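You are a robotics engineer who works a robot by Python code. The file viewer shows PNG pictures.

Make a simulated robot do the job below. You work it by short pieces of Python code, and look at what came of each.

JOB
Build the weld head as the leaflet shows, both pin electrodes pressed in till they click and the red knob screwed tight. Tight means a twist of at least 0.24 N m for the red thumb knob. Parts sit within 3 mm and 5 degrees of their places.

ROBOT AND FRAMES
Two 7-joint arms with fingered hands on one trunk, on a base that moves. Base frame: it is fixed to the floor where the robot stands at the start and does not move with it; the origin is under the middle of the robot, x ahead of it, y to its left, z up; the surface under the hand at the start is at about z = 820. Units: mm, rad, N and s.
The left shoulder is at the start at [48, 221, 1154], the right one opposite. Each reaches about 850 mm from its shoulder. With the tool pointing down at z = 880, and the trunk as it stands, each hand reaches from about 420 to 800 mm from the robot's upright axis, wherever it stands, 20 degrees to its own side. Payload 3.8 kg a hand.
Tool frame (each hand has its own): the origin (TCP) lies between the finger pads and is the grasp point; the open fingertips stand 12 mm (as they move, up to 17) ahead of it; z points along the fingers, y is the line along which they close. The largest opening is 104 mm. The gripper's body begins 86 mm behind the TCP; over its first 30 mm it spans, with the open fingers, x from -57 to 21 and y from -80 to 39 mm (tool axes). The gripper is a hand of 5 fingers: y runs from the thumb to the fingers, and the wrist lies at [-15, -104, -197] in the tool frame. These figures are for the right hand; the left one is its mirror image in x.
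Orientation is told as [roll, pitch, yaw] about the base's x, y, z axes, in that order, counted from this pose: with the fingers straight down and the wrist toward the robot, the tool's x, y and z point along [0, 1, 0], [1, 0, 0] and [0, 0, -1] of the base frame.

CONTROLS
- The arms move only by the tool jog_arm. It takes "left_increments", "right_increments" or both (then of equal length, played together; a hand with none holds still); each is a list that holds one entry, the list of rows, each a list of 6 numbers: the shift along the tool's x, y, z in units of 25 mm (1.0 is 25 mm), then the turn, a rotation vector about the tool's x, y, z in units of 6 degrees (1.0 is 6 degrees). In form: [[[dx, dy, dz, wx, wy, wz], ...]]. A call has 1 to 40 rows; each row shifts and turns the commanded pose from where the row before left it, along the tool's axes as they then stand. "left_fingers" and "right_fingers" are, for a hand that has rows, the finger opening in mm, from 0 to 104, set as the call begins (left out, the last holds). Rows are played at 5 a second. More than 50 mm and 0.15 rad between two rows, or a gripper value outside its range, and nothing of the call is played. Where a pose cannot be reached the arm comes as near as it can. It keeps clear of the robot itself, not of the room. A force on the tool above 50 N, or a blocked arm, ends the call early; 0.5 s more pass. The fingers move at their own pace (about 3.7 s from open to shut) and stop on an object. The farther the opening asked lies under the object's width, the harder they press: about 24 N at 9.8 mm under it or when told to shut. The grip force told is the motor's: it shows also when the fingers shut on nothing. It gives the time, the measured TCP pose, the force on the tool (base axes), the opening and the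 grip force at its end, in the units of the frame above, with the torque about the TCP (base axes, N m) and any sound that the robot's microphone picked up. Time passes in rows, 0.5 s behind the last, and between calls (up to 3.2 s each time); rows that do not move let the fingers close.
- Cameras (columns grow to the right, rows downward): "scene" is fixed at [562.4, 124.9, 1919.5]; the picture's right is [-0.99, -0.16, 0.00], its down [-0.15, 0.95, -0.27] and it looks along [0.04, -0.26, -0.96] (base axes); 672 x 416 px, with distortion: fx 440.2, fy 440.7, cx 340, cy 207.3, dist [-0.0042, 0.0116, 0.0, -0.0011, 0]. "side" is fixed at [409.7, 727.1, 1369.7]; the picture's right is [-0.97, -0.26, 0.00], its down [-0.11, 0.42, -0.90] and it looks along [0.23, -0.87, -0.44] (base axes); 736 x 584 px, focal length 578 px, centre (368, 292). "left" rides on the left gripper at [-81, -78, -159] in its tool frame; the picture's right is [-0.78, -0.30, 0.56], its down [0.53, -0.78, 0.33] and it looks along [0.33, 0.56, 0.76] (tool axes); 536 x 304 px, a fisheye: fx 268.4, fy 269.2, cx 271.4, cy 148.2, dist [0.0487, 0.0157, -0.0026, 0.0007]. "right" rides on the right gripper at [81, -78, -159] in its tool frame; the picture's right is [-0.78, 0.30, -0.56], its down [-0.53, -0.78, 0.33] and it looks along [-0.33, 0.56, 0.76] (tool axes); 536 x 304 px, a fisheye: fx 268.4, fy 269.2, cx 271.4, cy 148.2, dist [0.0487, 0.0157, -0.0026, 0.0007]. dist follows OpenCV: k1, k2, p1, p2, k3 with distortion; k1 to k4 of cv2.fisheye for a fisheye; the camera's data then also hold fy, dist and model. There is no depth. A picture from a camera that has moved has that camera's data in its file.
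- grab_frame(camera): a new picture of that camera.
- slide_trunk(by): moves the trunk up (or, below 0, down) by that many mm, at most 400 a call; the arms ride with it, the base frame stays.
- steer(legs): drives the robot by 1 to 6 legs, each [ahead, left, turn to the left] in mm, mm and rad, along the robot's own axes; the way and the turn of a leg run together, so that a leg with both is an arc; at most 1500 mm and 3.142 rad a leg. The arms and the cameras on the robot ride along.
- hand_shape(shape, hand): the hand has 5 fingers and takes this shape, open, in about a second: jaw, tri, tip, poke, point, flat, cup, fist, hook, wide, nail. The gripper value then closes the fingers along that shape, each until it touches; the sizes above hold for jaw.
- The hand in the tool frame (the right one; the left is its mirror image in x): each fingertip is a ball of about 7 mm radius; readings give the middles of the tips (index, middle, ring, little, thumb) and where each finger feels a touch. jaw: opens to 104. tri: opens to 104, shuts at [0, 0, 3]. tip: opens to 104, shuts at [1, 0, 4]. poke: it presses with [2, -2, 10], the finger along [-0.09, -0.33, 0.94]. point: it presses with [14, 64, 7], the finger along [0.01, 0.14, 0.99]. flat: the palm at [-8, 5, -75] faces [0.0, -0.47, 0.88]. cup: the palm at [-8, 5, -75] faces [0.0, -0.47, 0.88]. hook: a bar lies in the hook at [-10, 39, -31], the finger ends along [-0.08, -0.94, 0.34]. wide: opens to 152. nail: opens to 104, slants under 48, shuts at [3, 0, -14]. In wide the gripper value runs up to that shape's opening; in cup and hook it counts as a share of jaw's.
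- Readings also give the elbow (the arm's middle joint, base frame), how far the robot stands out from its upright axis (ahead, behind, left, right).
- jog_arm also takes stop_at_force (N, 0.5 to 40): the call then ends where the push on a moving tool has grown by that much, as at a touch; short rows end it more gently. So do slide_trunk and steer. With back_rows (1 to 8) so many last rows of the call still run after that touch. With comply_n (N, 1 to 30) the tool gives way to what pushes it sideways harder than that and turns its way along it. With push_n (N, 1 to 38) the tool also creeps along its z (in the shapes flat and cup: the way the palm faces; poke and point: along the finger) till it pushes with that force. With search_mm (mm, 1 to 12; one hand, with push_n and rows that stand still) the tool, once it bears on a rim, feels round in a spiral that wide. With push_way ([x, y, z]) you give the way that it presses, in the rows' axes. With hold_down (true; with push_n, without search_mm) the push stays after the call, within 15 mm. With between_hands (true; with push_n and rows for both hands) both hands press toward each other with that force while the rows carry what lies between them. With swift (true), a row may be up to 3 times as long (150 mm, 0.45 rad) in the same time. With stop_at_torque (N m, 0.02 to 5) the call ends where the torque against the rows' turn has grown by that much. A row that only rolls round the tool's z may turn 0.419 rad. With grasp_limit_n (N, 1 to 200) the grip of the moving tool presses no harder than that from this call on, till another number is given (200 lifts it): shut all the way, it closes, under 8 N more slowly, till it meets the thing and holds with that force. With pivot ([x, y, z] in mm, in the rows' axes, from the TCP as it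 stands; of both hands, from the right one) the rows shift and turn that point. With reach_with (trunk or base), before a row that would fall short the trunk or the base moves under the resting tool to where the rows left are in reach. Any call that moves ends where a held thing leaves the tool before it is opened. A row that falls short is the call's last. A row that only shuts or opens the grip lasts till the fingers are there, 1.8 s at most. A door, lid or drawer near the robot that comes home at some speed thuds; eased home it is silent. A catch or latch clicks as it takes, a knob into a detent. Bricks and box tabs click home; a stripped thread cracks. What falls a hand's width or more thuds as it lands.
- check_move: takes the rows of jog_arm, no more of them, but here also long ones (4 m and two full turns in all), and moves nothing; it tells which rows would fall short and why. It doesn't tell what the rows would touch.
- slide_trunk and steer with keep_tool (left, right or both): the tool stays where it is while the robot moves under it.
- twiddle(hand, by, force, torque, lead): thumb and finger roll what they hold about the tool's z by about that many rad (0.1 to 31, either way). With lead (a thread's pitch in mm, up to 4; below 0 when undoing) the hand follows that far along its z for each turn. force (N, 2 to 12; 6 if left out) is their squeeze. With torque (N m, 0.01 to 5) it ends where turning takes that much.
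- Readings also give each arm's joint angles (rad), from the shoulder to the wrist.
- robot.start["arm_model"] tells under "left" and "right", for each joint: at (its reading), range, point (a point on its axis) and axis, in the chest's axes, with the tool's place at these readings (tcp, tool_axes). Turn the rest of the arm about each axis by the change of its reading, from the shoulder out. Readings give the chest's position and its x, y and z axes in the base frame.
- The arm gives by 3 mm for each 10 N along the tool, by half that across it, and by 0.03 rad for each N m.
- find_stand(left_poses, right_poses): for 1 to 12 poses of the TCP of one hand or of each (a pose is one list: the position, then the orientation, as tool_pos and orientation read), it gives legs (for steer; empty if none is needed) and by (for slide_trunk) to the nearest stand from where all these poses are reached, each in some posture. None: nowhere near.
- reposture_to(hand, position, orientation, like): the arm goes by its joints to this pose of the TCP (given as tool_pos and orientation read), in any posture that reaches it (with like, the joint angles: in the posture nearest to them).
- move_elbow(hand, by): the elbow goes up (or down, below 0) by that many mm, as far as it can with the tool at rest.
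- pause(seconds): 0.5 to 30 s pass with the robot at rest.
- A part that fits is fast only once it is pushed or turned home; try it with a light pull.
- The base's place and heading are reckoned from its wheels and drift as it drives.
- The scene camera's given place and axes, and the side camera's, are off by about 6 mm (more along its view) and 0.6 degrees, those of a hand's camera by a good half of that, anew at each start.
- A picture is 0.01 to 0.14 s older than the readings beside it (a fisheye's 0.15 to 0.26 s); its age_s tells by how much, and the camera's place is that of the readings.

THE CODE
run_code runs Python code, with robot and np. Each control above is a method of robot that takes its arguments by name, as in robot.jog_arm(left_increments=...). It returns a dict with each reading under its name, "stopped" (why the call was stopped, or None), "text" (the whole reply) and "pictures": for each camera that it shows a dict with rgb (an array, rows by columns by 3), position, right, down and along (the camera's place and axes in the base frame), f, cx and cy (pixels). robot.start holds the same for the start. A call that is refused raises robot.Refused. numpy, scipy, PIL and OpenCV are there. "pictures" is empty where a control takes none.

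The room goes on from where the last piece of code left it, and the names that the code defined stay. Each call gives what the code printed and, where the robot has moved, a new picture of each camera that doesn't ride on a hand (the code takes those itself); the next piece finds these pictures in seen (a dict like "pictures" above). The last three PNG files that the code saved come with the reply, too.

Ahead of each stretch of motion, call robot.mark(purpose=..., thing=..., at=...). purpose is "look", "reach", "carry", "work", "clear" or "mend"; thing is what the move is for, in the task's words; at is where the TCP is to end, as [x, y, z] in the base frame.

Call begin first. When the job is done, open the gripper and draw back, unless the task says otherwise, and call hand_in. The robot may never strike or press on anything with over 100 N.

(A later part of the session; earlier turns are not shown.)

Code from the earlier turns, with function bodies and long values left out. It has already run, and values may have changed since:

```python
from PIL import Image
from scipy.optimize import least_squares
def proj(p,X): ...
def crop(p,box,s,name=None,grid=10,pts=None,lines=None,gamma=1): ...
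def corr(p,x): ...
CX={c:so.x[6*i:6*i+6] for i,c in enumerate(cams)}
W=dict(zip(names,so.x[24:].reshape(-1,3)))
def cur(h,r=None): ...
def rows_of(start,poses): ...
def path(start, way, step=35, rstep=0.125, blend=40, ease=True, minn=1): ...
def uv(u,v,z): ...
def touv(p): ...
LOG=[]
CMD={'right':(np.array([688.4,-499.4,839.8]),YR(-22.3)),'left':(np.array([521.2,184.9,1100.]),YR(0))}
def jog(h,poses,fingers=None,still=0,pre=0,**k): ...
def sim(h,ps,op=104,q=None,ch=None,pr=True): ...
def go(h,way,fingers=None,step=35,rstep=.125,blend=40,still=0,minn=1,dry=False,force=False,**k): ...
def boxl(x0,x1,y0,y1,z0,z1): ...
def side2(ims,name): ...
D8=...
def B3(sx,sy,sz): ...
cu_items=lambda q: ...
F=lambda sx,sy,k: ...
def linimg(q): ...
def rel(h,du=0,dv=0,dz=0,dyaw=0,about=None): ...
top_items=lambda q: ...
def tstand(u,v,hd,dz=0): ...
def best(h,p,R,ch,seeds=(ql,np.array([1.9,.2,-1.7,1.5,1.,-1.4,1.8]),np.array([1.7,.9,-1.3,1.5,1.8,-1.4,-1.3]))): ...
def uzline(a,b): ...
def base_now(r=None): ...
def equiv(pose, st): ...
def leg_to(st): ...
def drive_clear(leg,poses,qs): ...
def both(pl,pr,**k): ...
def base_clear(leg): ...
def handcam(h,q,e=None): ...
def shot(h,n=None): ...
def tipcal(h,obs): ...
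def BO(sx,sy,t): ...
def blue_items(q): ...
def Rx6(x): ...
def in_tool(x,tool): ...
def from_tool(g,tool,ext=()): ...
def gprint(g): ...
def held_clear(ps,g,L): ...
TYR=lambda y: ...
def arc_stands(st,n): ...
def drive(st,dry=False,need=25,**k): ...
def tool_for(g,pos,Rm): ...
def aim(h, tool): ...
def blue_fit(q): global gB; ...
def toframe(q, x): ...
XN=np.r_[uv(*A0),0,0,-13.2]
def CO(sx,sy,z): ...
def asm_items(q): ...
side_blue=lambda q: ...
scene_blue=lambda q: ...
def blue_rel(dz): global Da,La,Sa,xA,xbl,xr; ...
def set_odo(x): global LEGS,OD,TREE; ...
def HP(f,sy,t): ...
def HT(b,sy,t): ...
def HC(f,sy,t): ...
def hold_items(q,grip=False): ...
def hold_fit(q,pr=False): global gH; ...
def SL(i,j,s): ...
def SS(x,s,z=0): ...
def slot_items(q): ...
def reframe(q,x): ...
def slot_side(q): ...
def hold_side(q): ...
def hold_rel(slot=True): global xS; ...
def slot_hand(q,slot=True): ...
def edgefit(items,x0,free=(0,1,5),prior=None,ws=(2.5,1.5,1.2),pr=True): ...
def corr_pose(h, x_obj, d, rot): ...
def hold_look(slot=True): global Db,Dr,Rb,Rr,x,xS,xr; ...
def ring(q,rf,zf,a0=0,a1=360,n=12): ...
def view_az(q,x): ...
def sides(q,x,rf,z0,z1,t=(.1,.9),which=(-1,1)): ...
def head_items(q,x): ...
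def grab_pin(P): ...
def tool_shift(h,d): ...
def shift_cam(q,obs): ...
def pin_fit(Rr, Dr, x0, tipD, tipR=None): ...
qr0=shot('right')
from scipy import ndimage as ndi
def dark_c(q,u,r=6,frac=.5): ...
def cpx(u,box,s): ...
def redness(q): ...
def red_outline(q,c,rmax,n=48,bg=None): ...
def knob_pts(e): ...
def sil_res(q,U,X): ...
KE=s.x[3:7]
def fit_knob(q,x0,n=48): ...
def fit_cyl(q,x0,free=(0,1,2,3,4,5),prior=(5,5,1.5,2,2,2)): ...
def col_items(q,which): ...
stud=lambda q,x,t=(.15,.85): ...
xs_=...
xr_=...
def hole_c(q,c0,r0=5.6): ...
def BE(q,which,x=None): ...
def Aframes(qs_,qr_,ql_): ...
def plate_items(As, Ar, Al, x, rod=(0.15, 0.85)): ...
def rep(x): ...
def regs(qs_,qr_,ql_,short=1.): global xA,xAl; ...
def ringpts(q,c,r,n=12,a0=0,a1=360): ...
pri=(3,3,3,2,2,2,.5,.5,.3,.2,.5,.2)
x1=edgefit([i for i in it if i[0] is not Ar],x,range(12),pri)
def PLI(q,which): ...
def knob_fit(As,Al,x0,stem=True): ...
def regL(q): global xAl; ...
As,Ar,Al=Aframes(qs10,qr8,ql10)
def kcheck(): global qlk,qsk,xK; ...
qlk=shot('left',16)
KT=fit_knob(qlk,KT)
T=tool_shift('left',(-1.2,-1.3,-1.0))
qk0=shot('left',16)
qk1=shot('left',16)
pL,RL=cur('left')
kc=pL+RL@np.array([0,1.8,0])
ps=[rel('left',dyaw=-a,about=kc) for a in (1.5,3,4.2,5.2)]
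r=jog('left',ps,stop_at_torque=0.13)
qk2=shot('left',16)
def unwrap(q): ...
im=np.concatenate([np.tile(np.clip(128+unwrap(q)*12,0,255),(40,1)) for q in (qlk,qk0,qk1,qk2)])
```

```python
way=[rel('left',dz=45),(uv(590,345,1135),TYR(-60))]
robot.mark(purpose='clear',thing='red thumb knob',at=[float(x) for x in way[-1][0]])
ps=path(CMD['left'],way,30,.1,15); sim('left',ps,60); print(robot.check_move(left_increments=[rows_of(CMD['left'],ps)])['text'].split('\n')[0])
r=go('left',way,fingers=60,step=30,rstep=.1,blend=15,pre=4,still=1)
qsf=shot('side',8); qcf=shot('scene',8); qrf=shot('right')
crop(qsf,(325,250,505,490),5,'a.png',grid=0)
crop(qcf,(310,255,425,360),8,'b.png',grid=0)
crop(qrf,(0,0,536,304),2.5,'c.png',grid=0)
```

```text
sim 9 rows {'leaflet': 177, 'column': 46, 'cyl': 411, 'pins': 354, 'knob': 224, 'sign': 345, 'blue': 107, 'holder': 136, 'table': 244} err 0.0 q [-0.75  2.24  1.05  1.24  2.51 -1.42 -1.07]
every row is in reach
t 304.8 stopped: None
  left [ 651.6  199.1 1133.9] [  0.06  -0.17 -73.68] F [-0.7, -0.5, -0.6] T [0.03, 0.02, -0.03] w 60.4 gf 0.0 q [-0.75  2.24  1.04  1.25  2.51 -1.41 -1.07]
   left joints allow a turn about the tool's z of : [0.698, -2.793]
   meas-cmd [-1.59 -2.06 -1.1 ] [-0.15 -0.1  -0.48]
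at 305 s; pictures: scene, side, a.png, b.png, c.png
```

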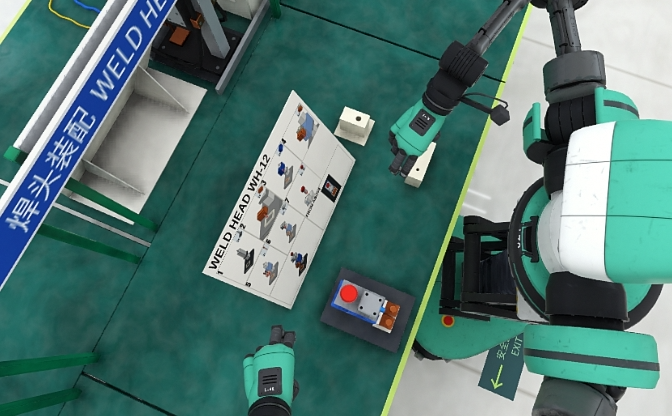

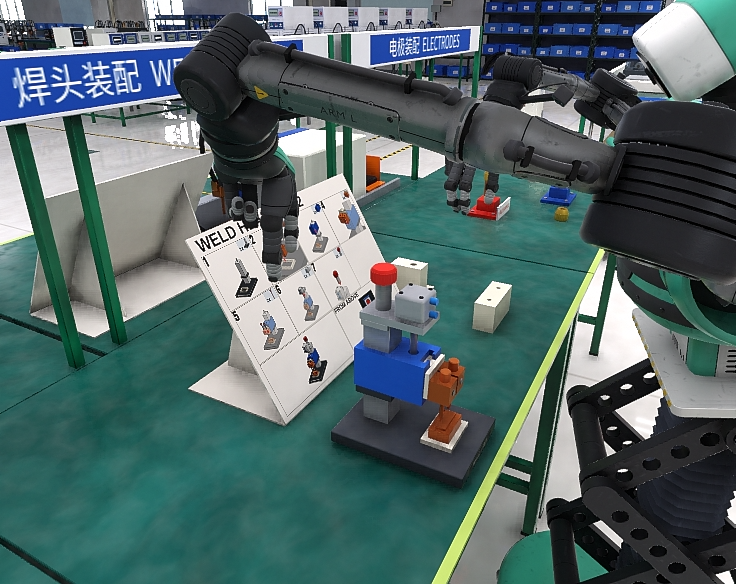

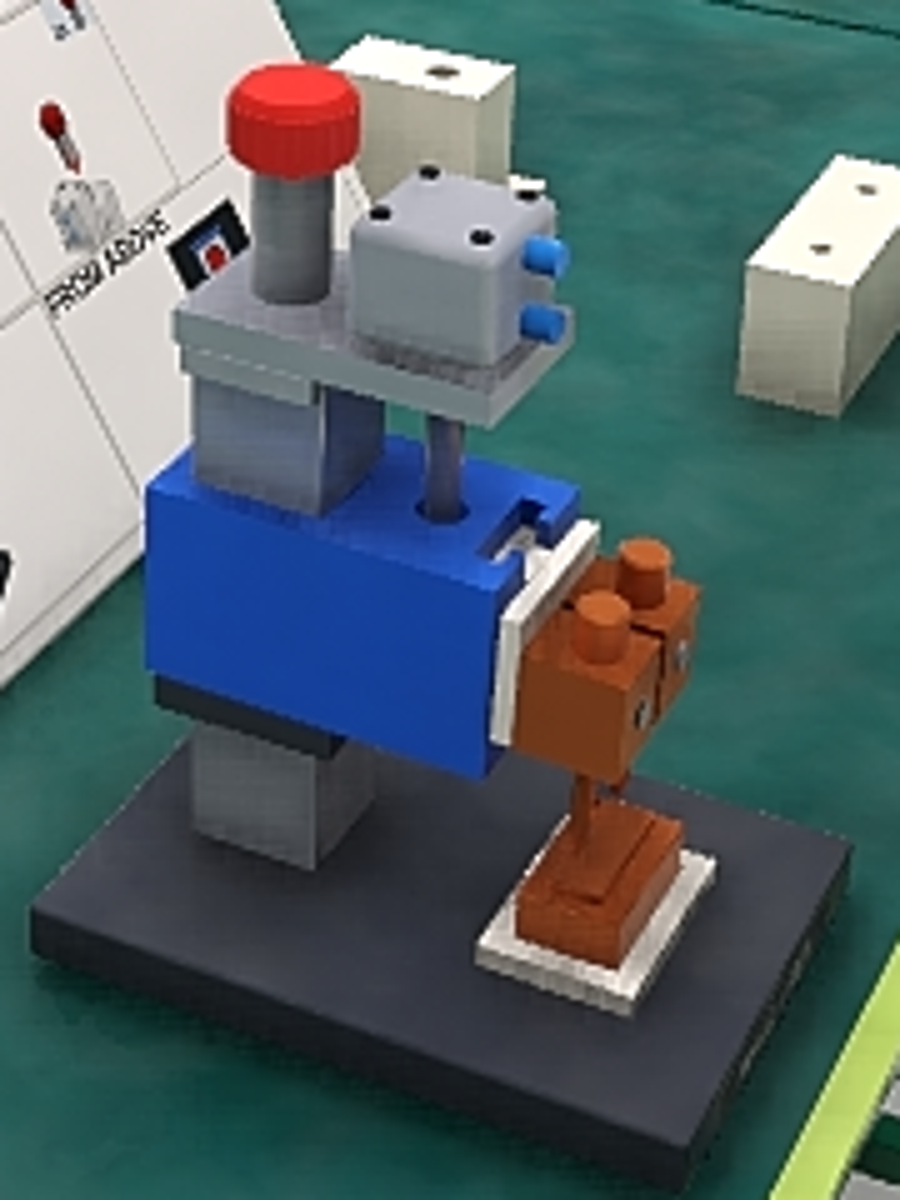

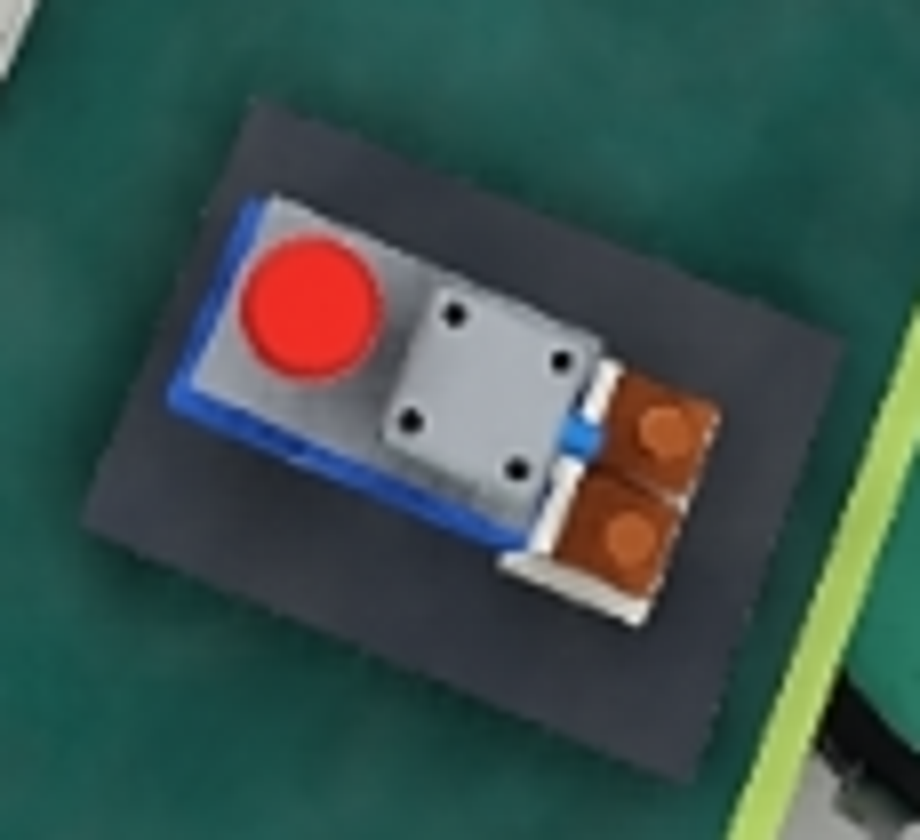

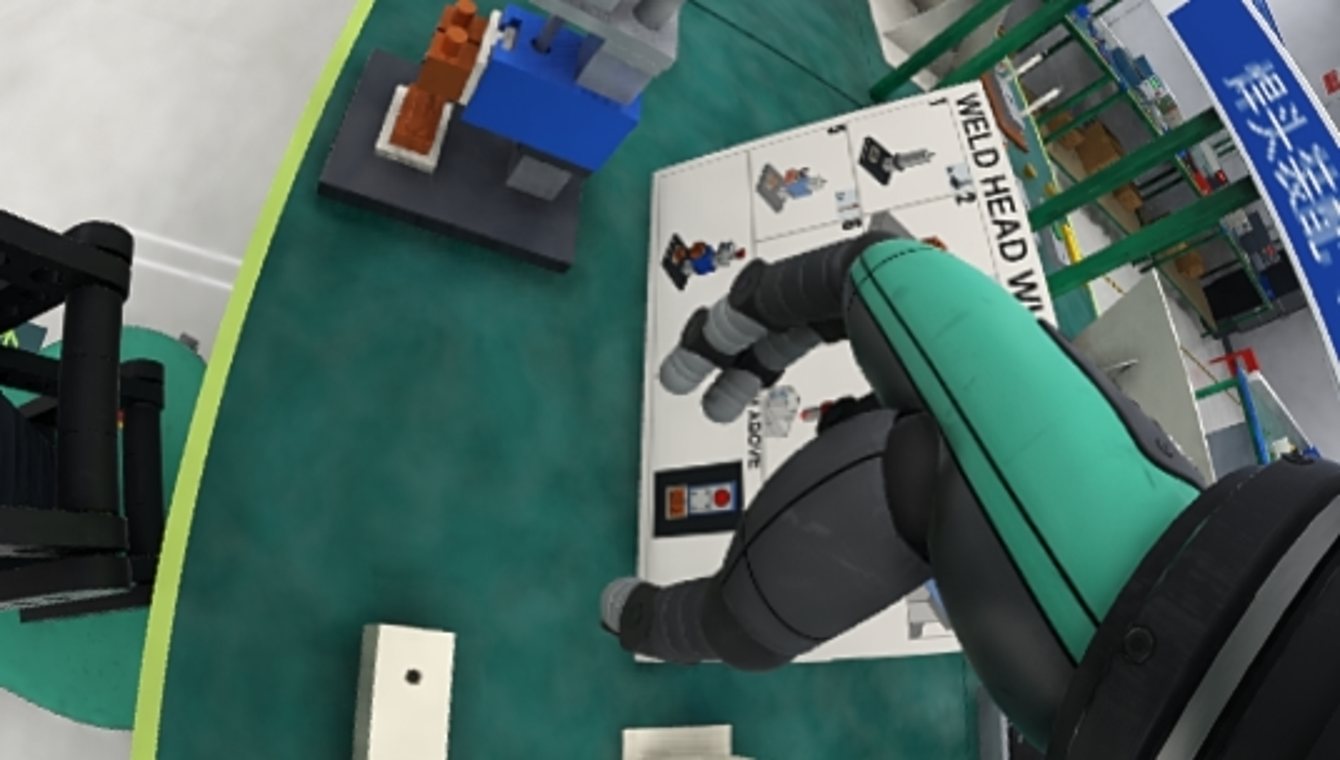

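```python
As=reframe(qsf,xs_)
x=np.r_[-46.3,0,45.5,0,0,0,x1[6:]]
xf=edgefit([i for i in plate_items(As,Ar,None,x,(.35,.7)) if i[0] is As],x,(0,2,3,4,5),pri); rep(xf)
Us=red_outline(As,proj(As,[[0,0,60]])[0],25)
print('knob',least_squares(lambda y:sil_res(As,Us,np.r_[y[0],-.5,y[1]]+knob_pts(KE)),[0,70],loss='cauchy',f_scale=.4).x)
CB=boxl(-98.4-15.3,-98.4+15.3,-25.2,25.2,-156,-144.2)+boxl(-121,-75.8,-33,33,-164.7,-155.9)
A1=reframe(qsf,XN[:6]); A2=reframe(qr0,np.r_[xr_[:2],1005.8,xr_[3:]])
side2([crop(A1,(410,395,480,460),11,grid=0,lines=CB),crop(A2,(145,62,215,127),11,grid=0,lines=CB)],'a.png')
print([ (r_['time_s'],r_['heard']) for r_ in LOG if 'heard' in r_])
d=np.abs(np.asarray(qcf['rgb'],float)-np.asarray(robot.start['pictures']['scene']['rgb'],float)).mean(2)
Image.fromarray(np.clip(d*4,0,255).astype(np.uint8)).resize((1344,832)).save('b.png')
```

```text
efit [-45.67   0.    45.42  -0.58   0.2   -2.05 -24.29  68.4   26.04 -35.    10.53  46.3 ] sd [0.23 0.2  0.5  0.24 0.33] 
   res [0.1, -0.1, -0.0, 0.0, -0.0, 0.2, -0.2, 0.4, -0.5, 0.4, -0.5]
hole bottom [ 0.43 -2.11 -0.27] rod tip [-46.07  -1.03 -57.58] rot [-0.58  0.2  -2.05]
knob [ 0.01 70.21]
[(12.5, 'thud'), (120.5, 'snap'), (144.9, 'snap')]
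at 305 s; pictures: a.png, b.png
```

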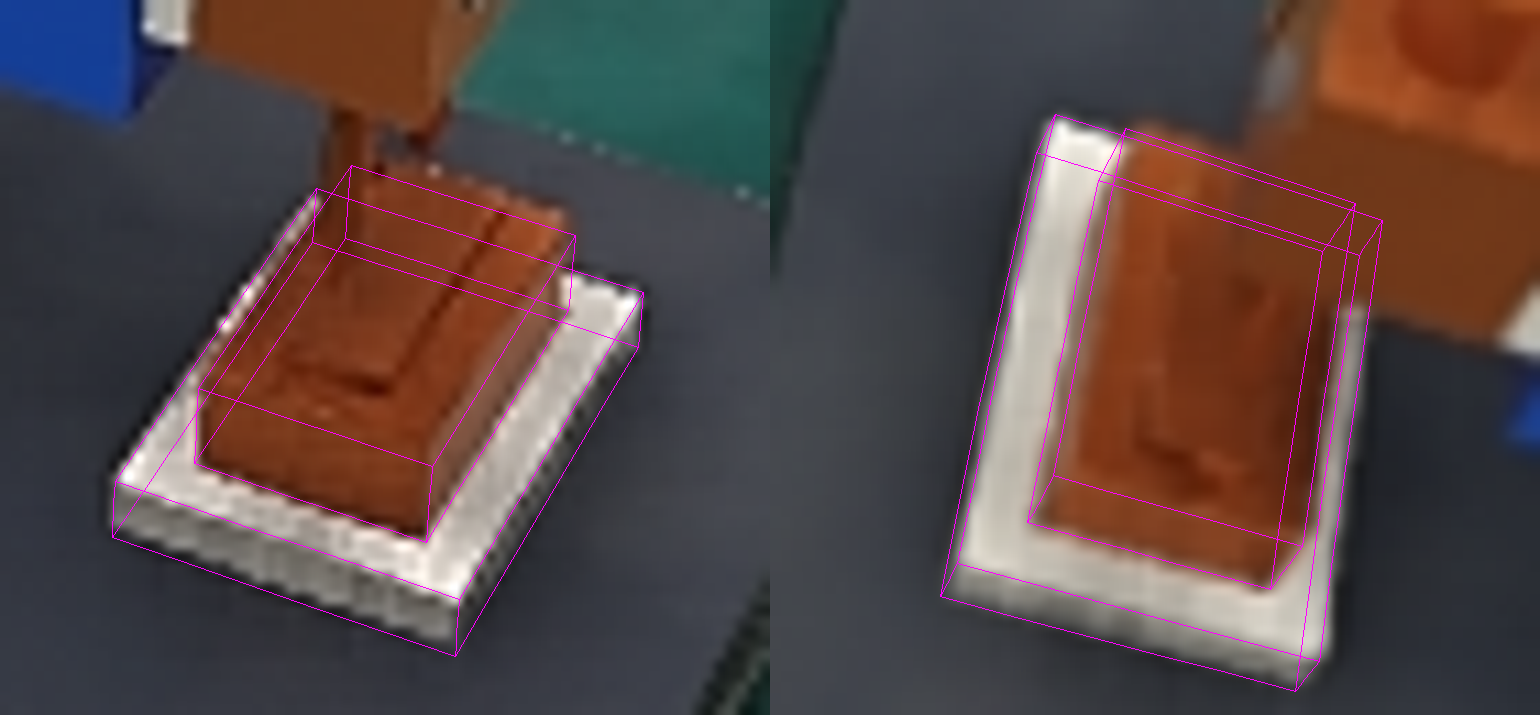

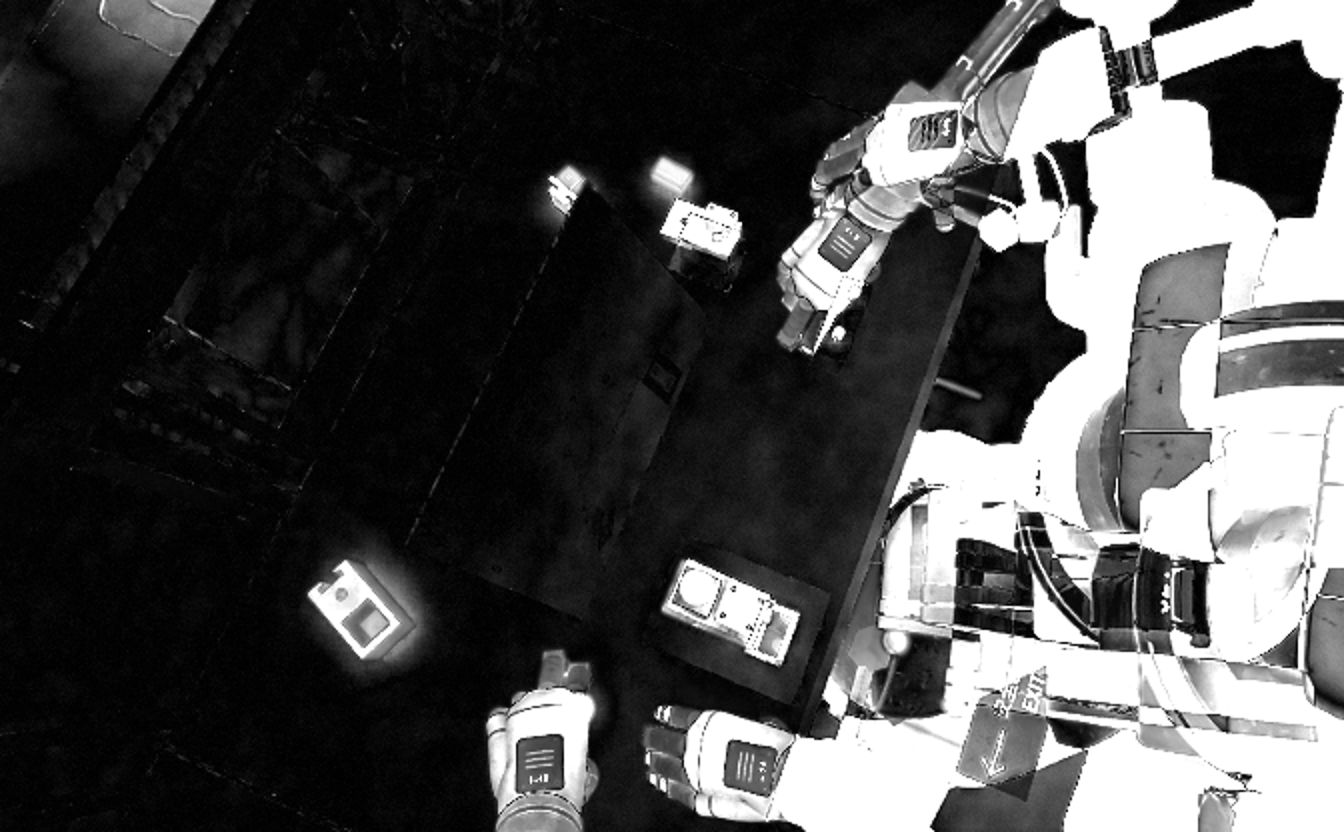

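```python
P0=robot.start['pictures']; s0=corr(P0['side'],CX['side']); c0=corr(P0['scene'],CX['scene'])
pics={k:v for k,v in globals().items() if isinstance(v,dict) and 'rgb' in v and 'position' in v}
print({k:np.round(touv(v['position'])).astype(int).tolist() for k,v in pics.items()})
cu=[W['cu_FR'],W['cu_FL'],W['cu_NL'],W['cu_NR']]; Lc=[(cu[i],cu[(i+1)%4]) for i in range(4)]+[(c,np.r_[c[:2],822.7]) for c in cu]
u=proj(s0,[np.mean(cu,0)])[0].astype(int); print(u)
side2([crop(reframe(s0,XN[:6]),(410,395,480,460),11,grid=0),crop(A1,(410,395,480,460),11,grid=0,gamma=.7)],'a.png')
```

```text
{'S': [520, 254, 1927], 'D': [231, 801, 1371], 'R1': [673, -248, 1169], 'R2': [711, -242, 1028], 'R3': [716, -236, 997], 'R4': [617, -214, 1142], 'L4': [410, 201, 1260], 'D4': [230, 805, 1372], 'R5': [617, -214, 1142], 'R5c': [628, -216, 1140], 'R6': [667, -262, 992], 'R7': [667, -263, 1013], 'R8': [355, 109, 1032], 'L8': [863, 450, 1031], 'D8': [230, 805, 1372], 'R9': [357, 98, 1020], 'D9': [230, 805, 1372], 'L': [410, 201, 1260], 'Rp': [357, 98, 1020], 'Dq': [230, 805, 1372], 'qs': [230, 805, 1372], 'S5': [520, 254, 1927], 'D5': [230, 805, 1372], 'L5': [100, 669, 1121], 'L6': [837, 370, 1121], 'S6': [520, 254, 1927], 'D6': [230, 805, 1372], 'L7': [858, 456, 1073], 'L9': [863, 450, 1045], 'L10': [511, -84, 1266], 'L11': [588, 110, 1266], 'D11': [230, 805, 1372], 'S11': [520, 254, 1927], 'L12': [596, 116, 1227], 'D12': [230, 805, 1372], 'S12': [520, 254, 1927], 'L0': [410, 201, 1260], 'S0': [520, 254, 1927], 'D0': [230, 805, 1372], 'L12a': [586, 119, 1225], 'La': [594, 113, 1114], 'Da': [230, 805, 1372], 'Sa': [520, 254, 1927], 'Ra': [852, -159, 999], 'Rb': [526, 289, 1120], 'Db': [230, 805, 1372], 'Sb': [520, 254, 1927], 'Rr': [34, 112, 224], 'Dr': [-372, 537, 409], 'Rc': [527, 277, 1105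], 'Dc': [230, 805, 1372], 'qr': [526, 289, 1120], 'qc': [520, 254, 1927], 'qr0': [372, -16, 1157], 'qs0': [230, 805, 1372], 'qc0': [520, 254, 1927], 'qr1': [618, -328, 1158], 'ql1': [519, 303, 1097], 'qr2': [606, -326, 1077], 'qs1': [230, 805, 1372], 'qc1': [520, 254, 1927], 'ql2': [516, 301, 1034], 'qr3': [607, -327, 1076], 'qs2': [230, 805, 1372], 'ql3': [516, 301, 1034], 'qr4': [605, -329, 1100], 'qs3': [230, 805, 1372], 'ql4': [513, 296, 1272], 'qr5': [415, 107, 1244], 'qs4': [230, 805, 1372], 'qc4': [520, 254, 1927], 'A_s': [-433, 531, 365], 'A_r': [-113, -235, 150], 'As': [-433, 531, 365], 'Ar': [-34, -368, 233], 'Al': [33, -108, 224], 'ql5': [513, 296, 1272], 'qr6': [403, 110, 1222], 'qs5': [230, 805, 1372], 'ql6': [513, 295, 1272], 'qr7': [402, 111, 1192], 'qs6': [230, 805, 1372], 'qs7': [230, 805, 1372], 'ql7': [512, 296, 1272], 'ql8': [547, 74, 1249], 'qr8': [417, -161, 1240], 'qs8': [230, 805, 1372], 'ql9': [548, 76, 1246], 'qs9': [230, 805, 1372], 'ql10': [546, 77, 1233], 'qs10': [230, 805, 1372], 'qlk': [427, 212, 1226], 'qsk': [230, 805, 1372], 'qk0': [425, 212, 1229], 'qsk0': [230, 805, 1372], 'qk1': [433, 238, 1230], 'qsk1': [230, 805, 1372], 'qk2': [437, 248, 1230], 'qsf': [230, 805, 1372], 'qcf': [520, 254, 1927], 'qrf': [418, -162, 1239], 'A1': [-438, 527, 366], 'A2': [-113, -235, 151], 's0': [230, 805, 1372], 'c0': [520, 254, 1927]}
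[388 259]
at 305 s; pictures: a.png
```

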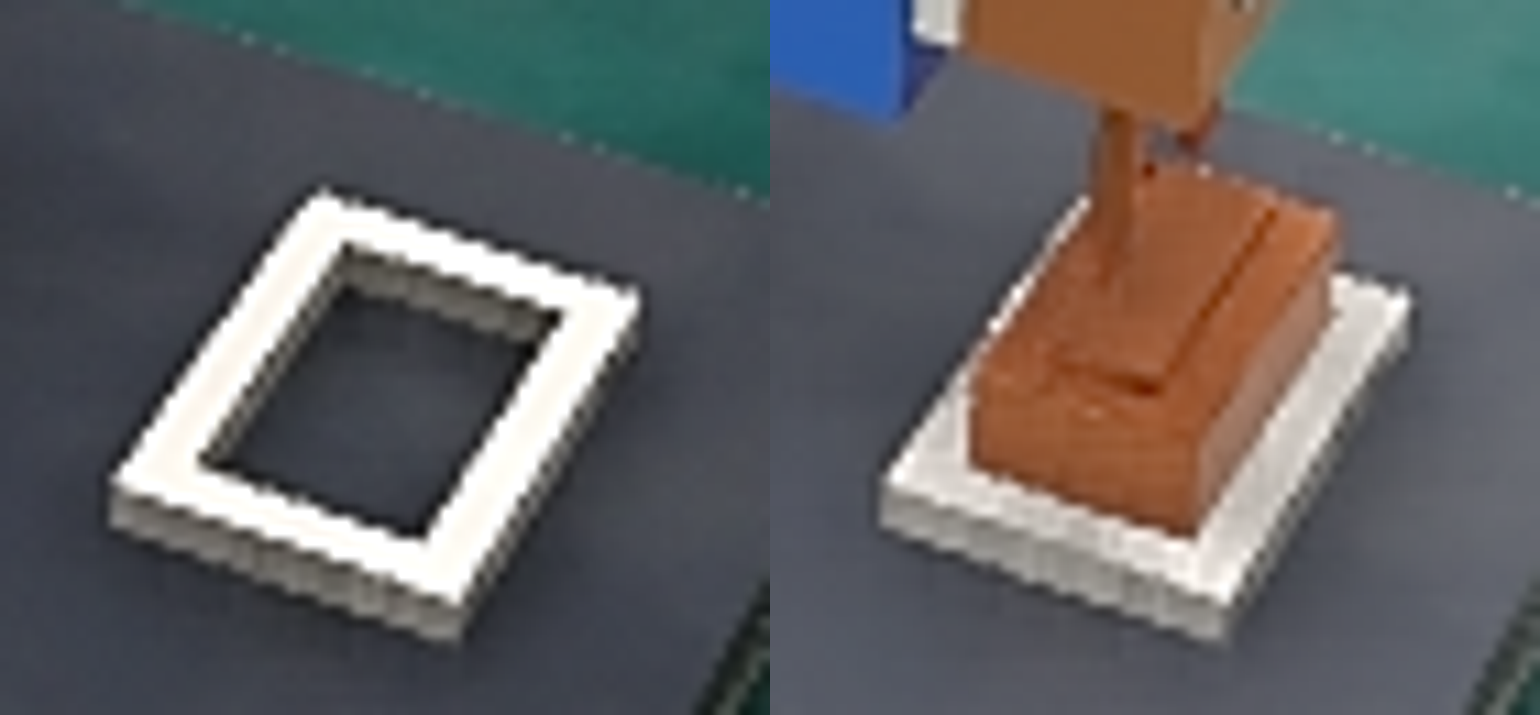

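```python
side2([crop(D8,(410,385,480,460),11,grid=0,gamma=.7),crop(qsf,(410,385,480,460),11,grid=0,gamma=.7)],'a.png')
```

```text
at 305 s; pictures: a.png
```

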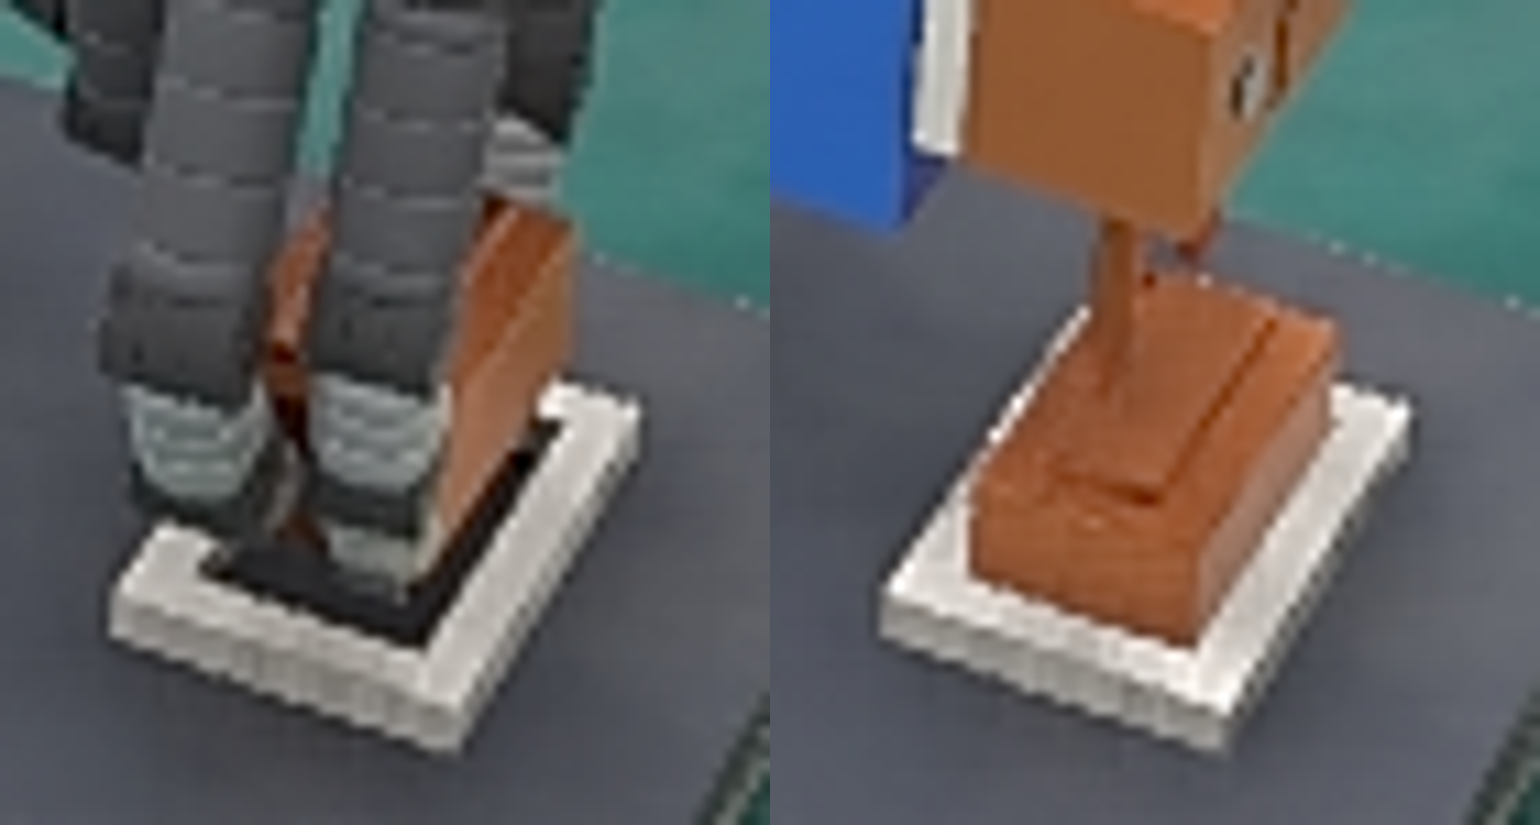

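Request:
hand_in()

```text
Handed in.
```

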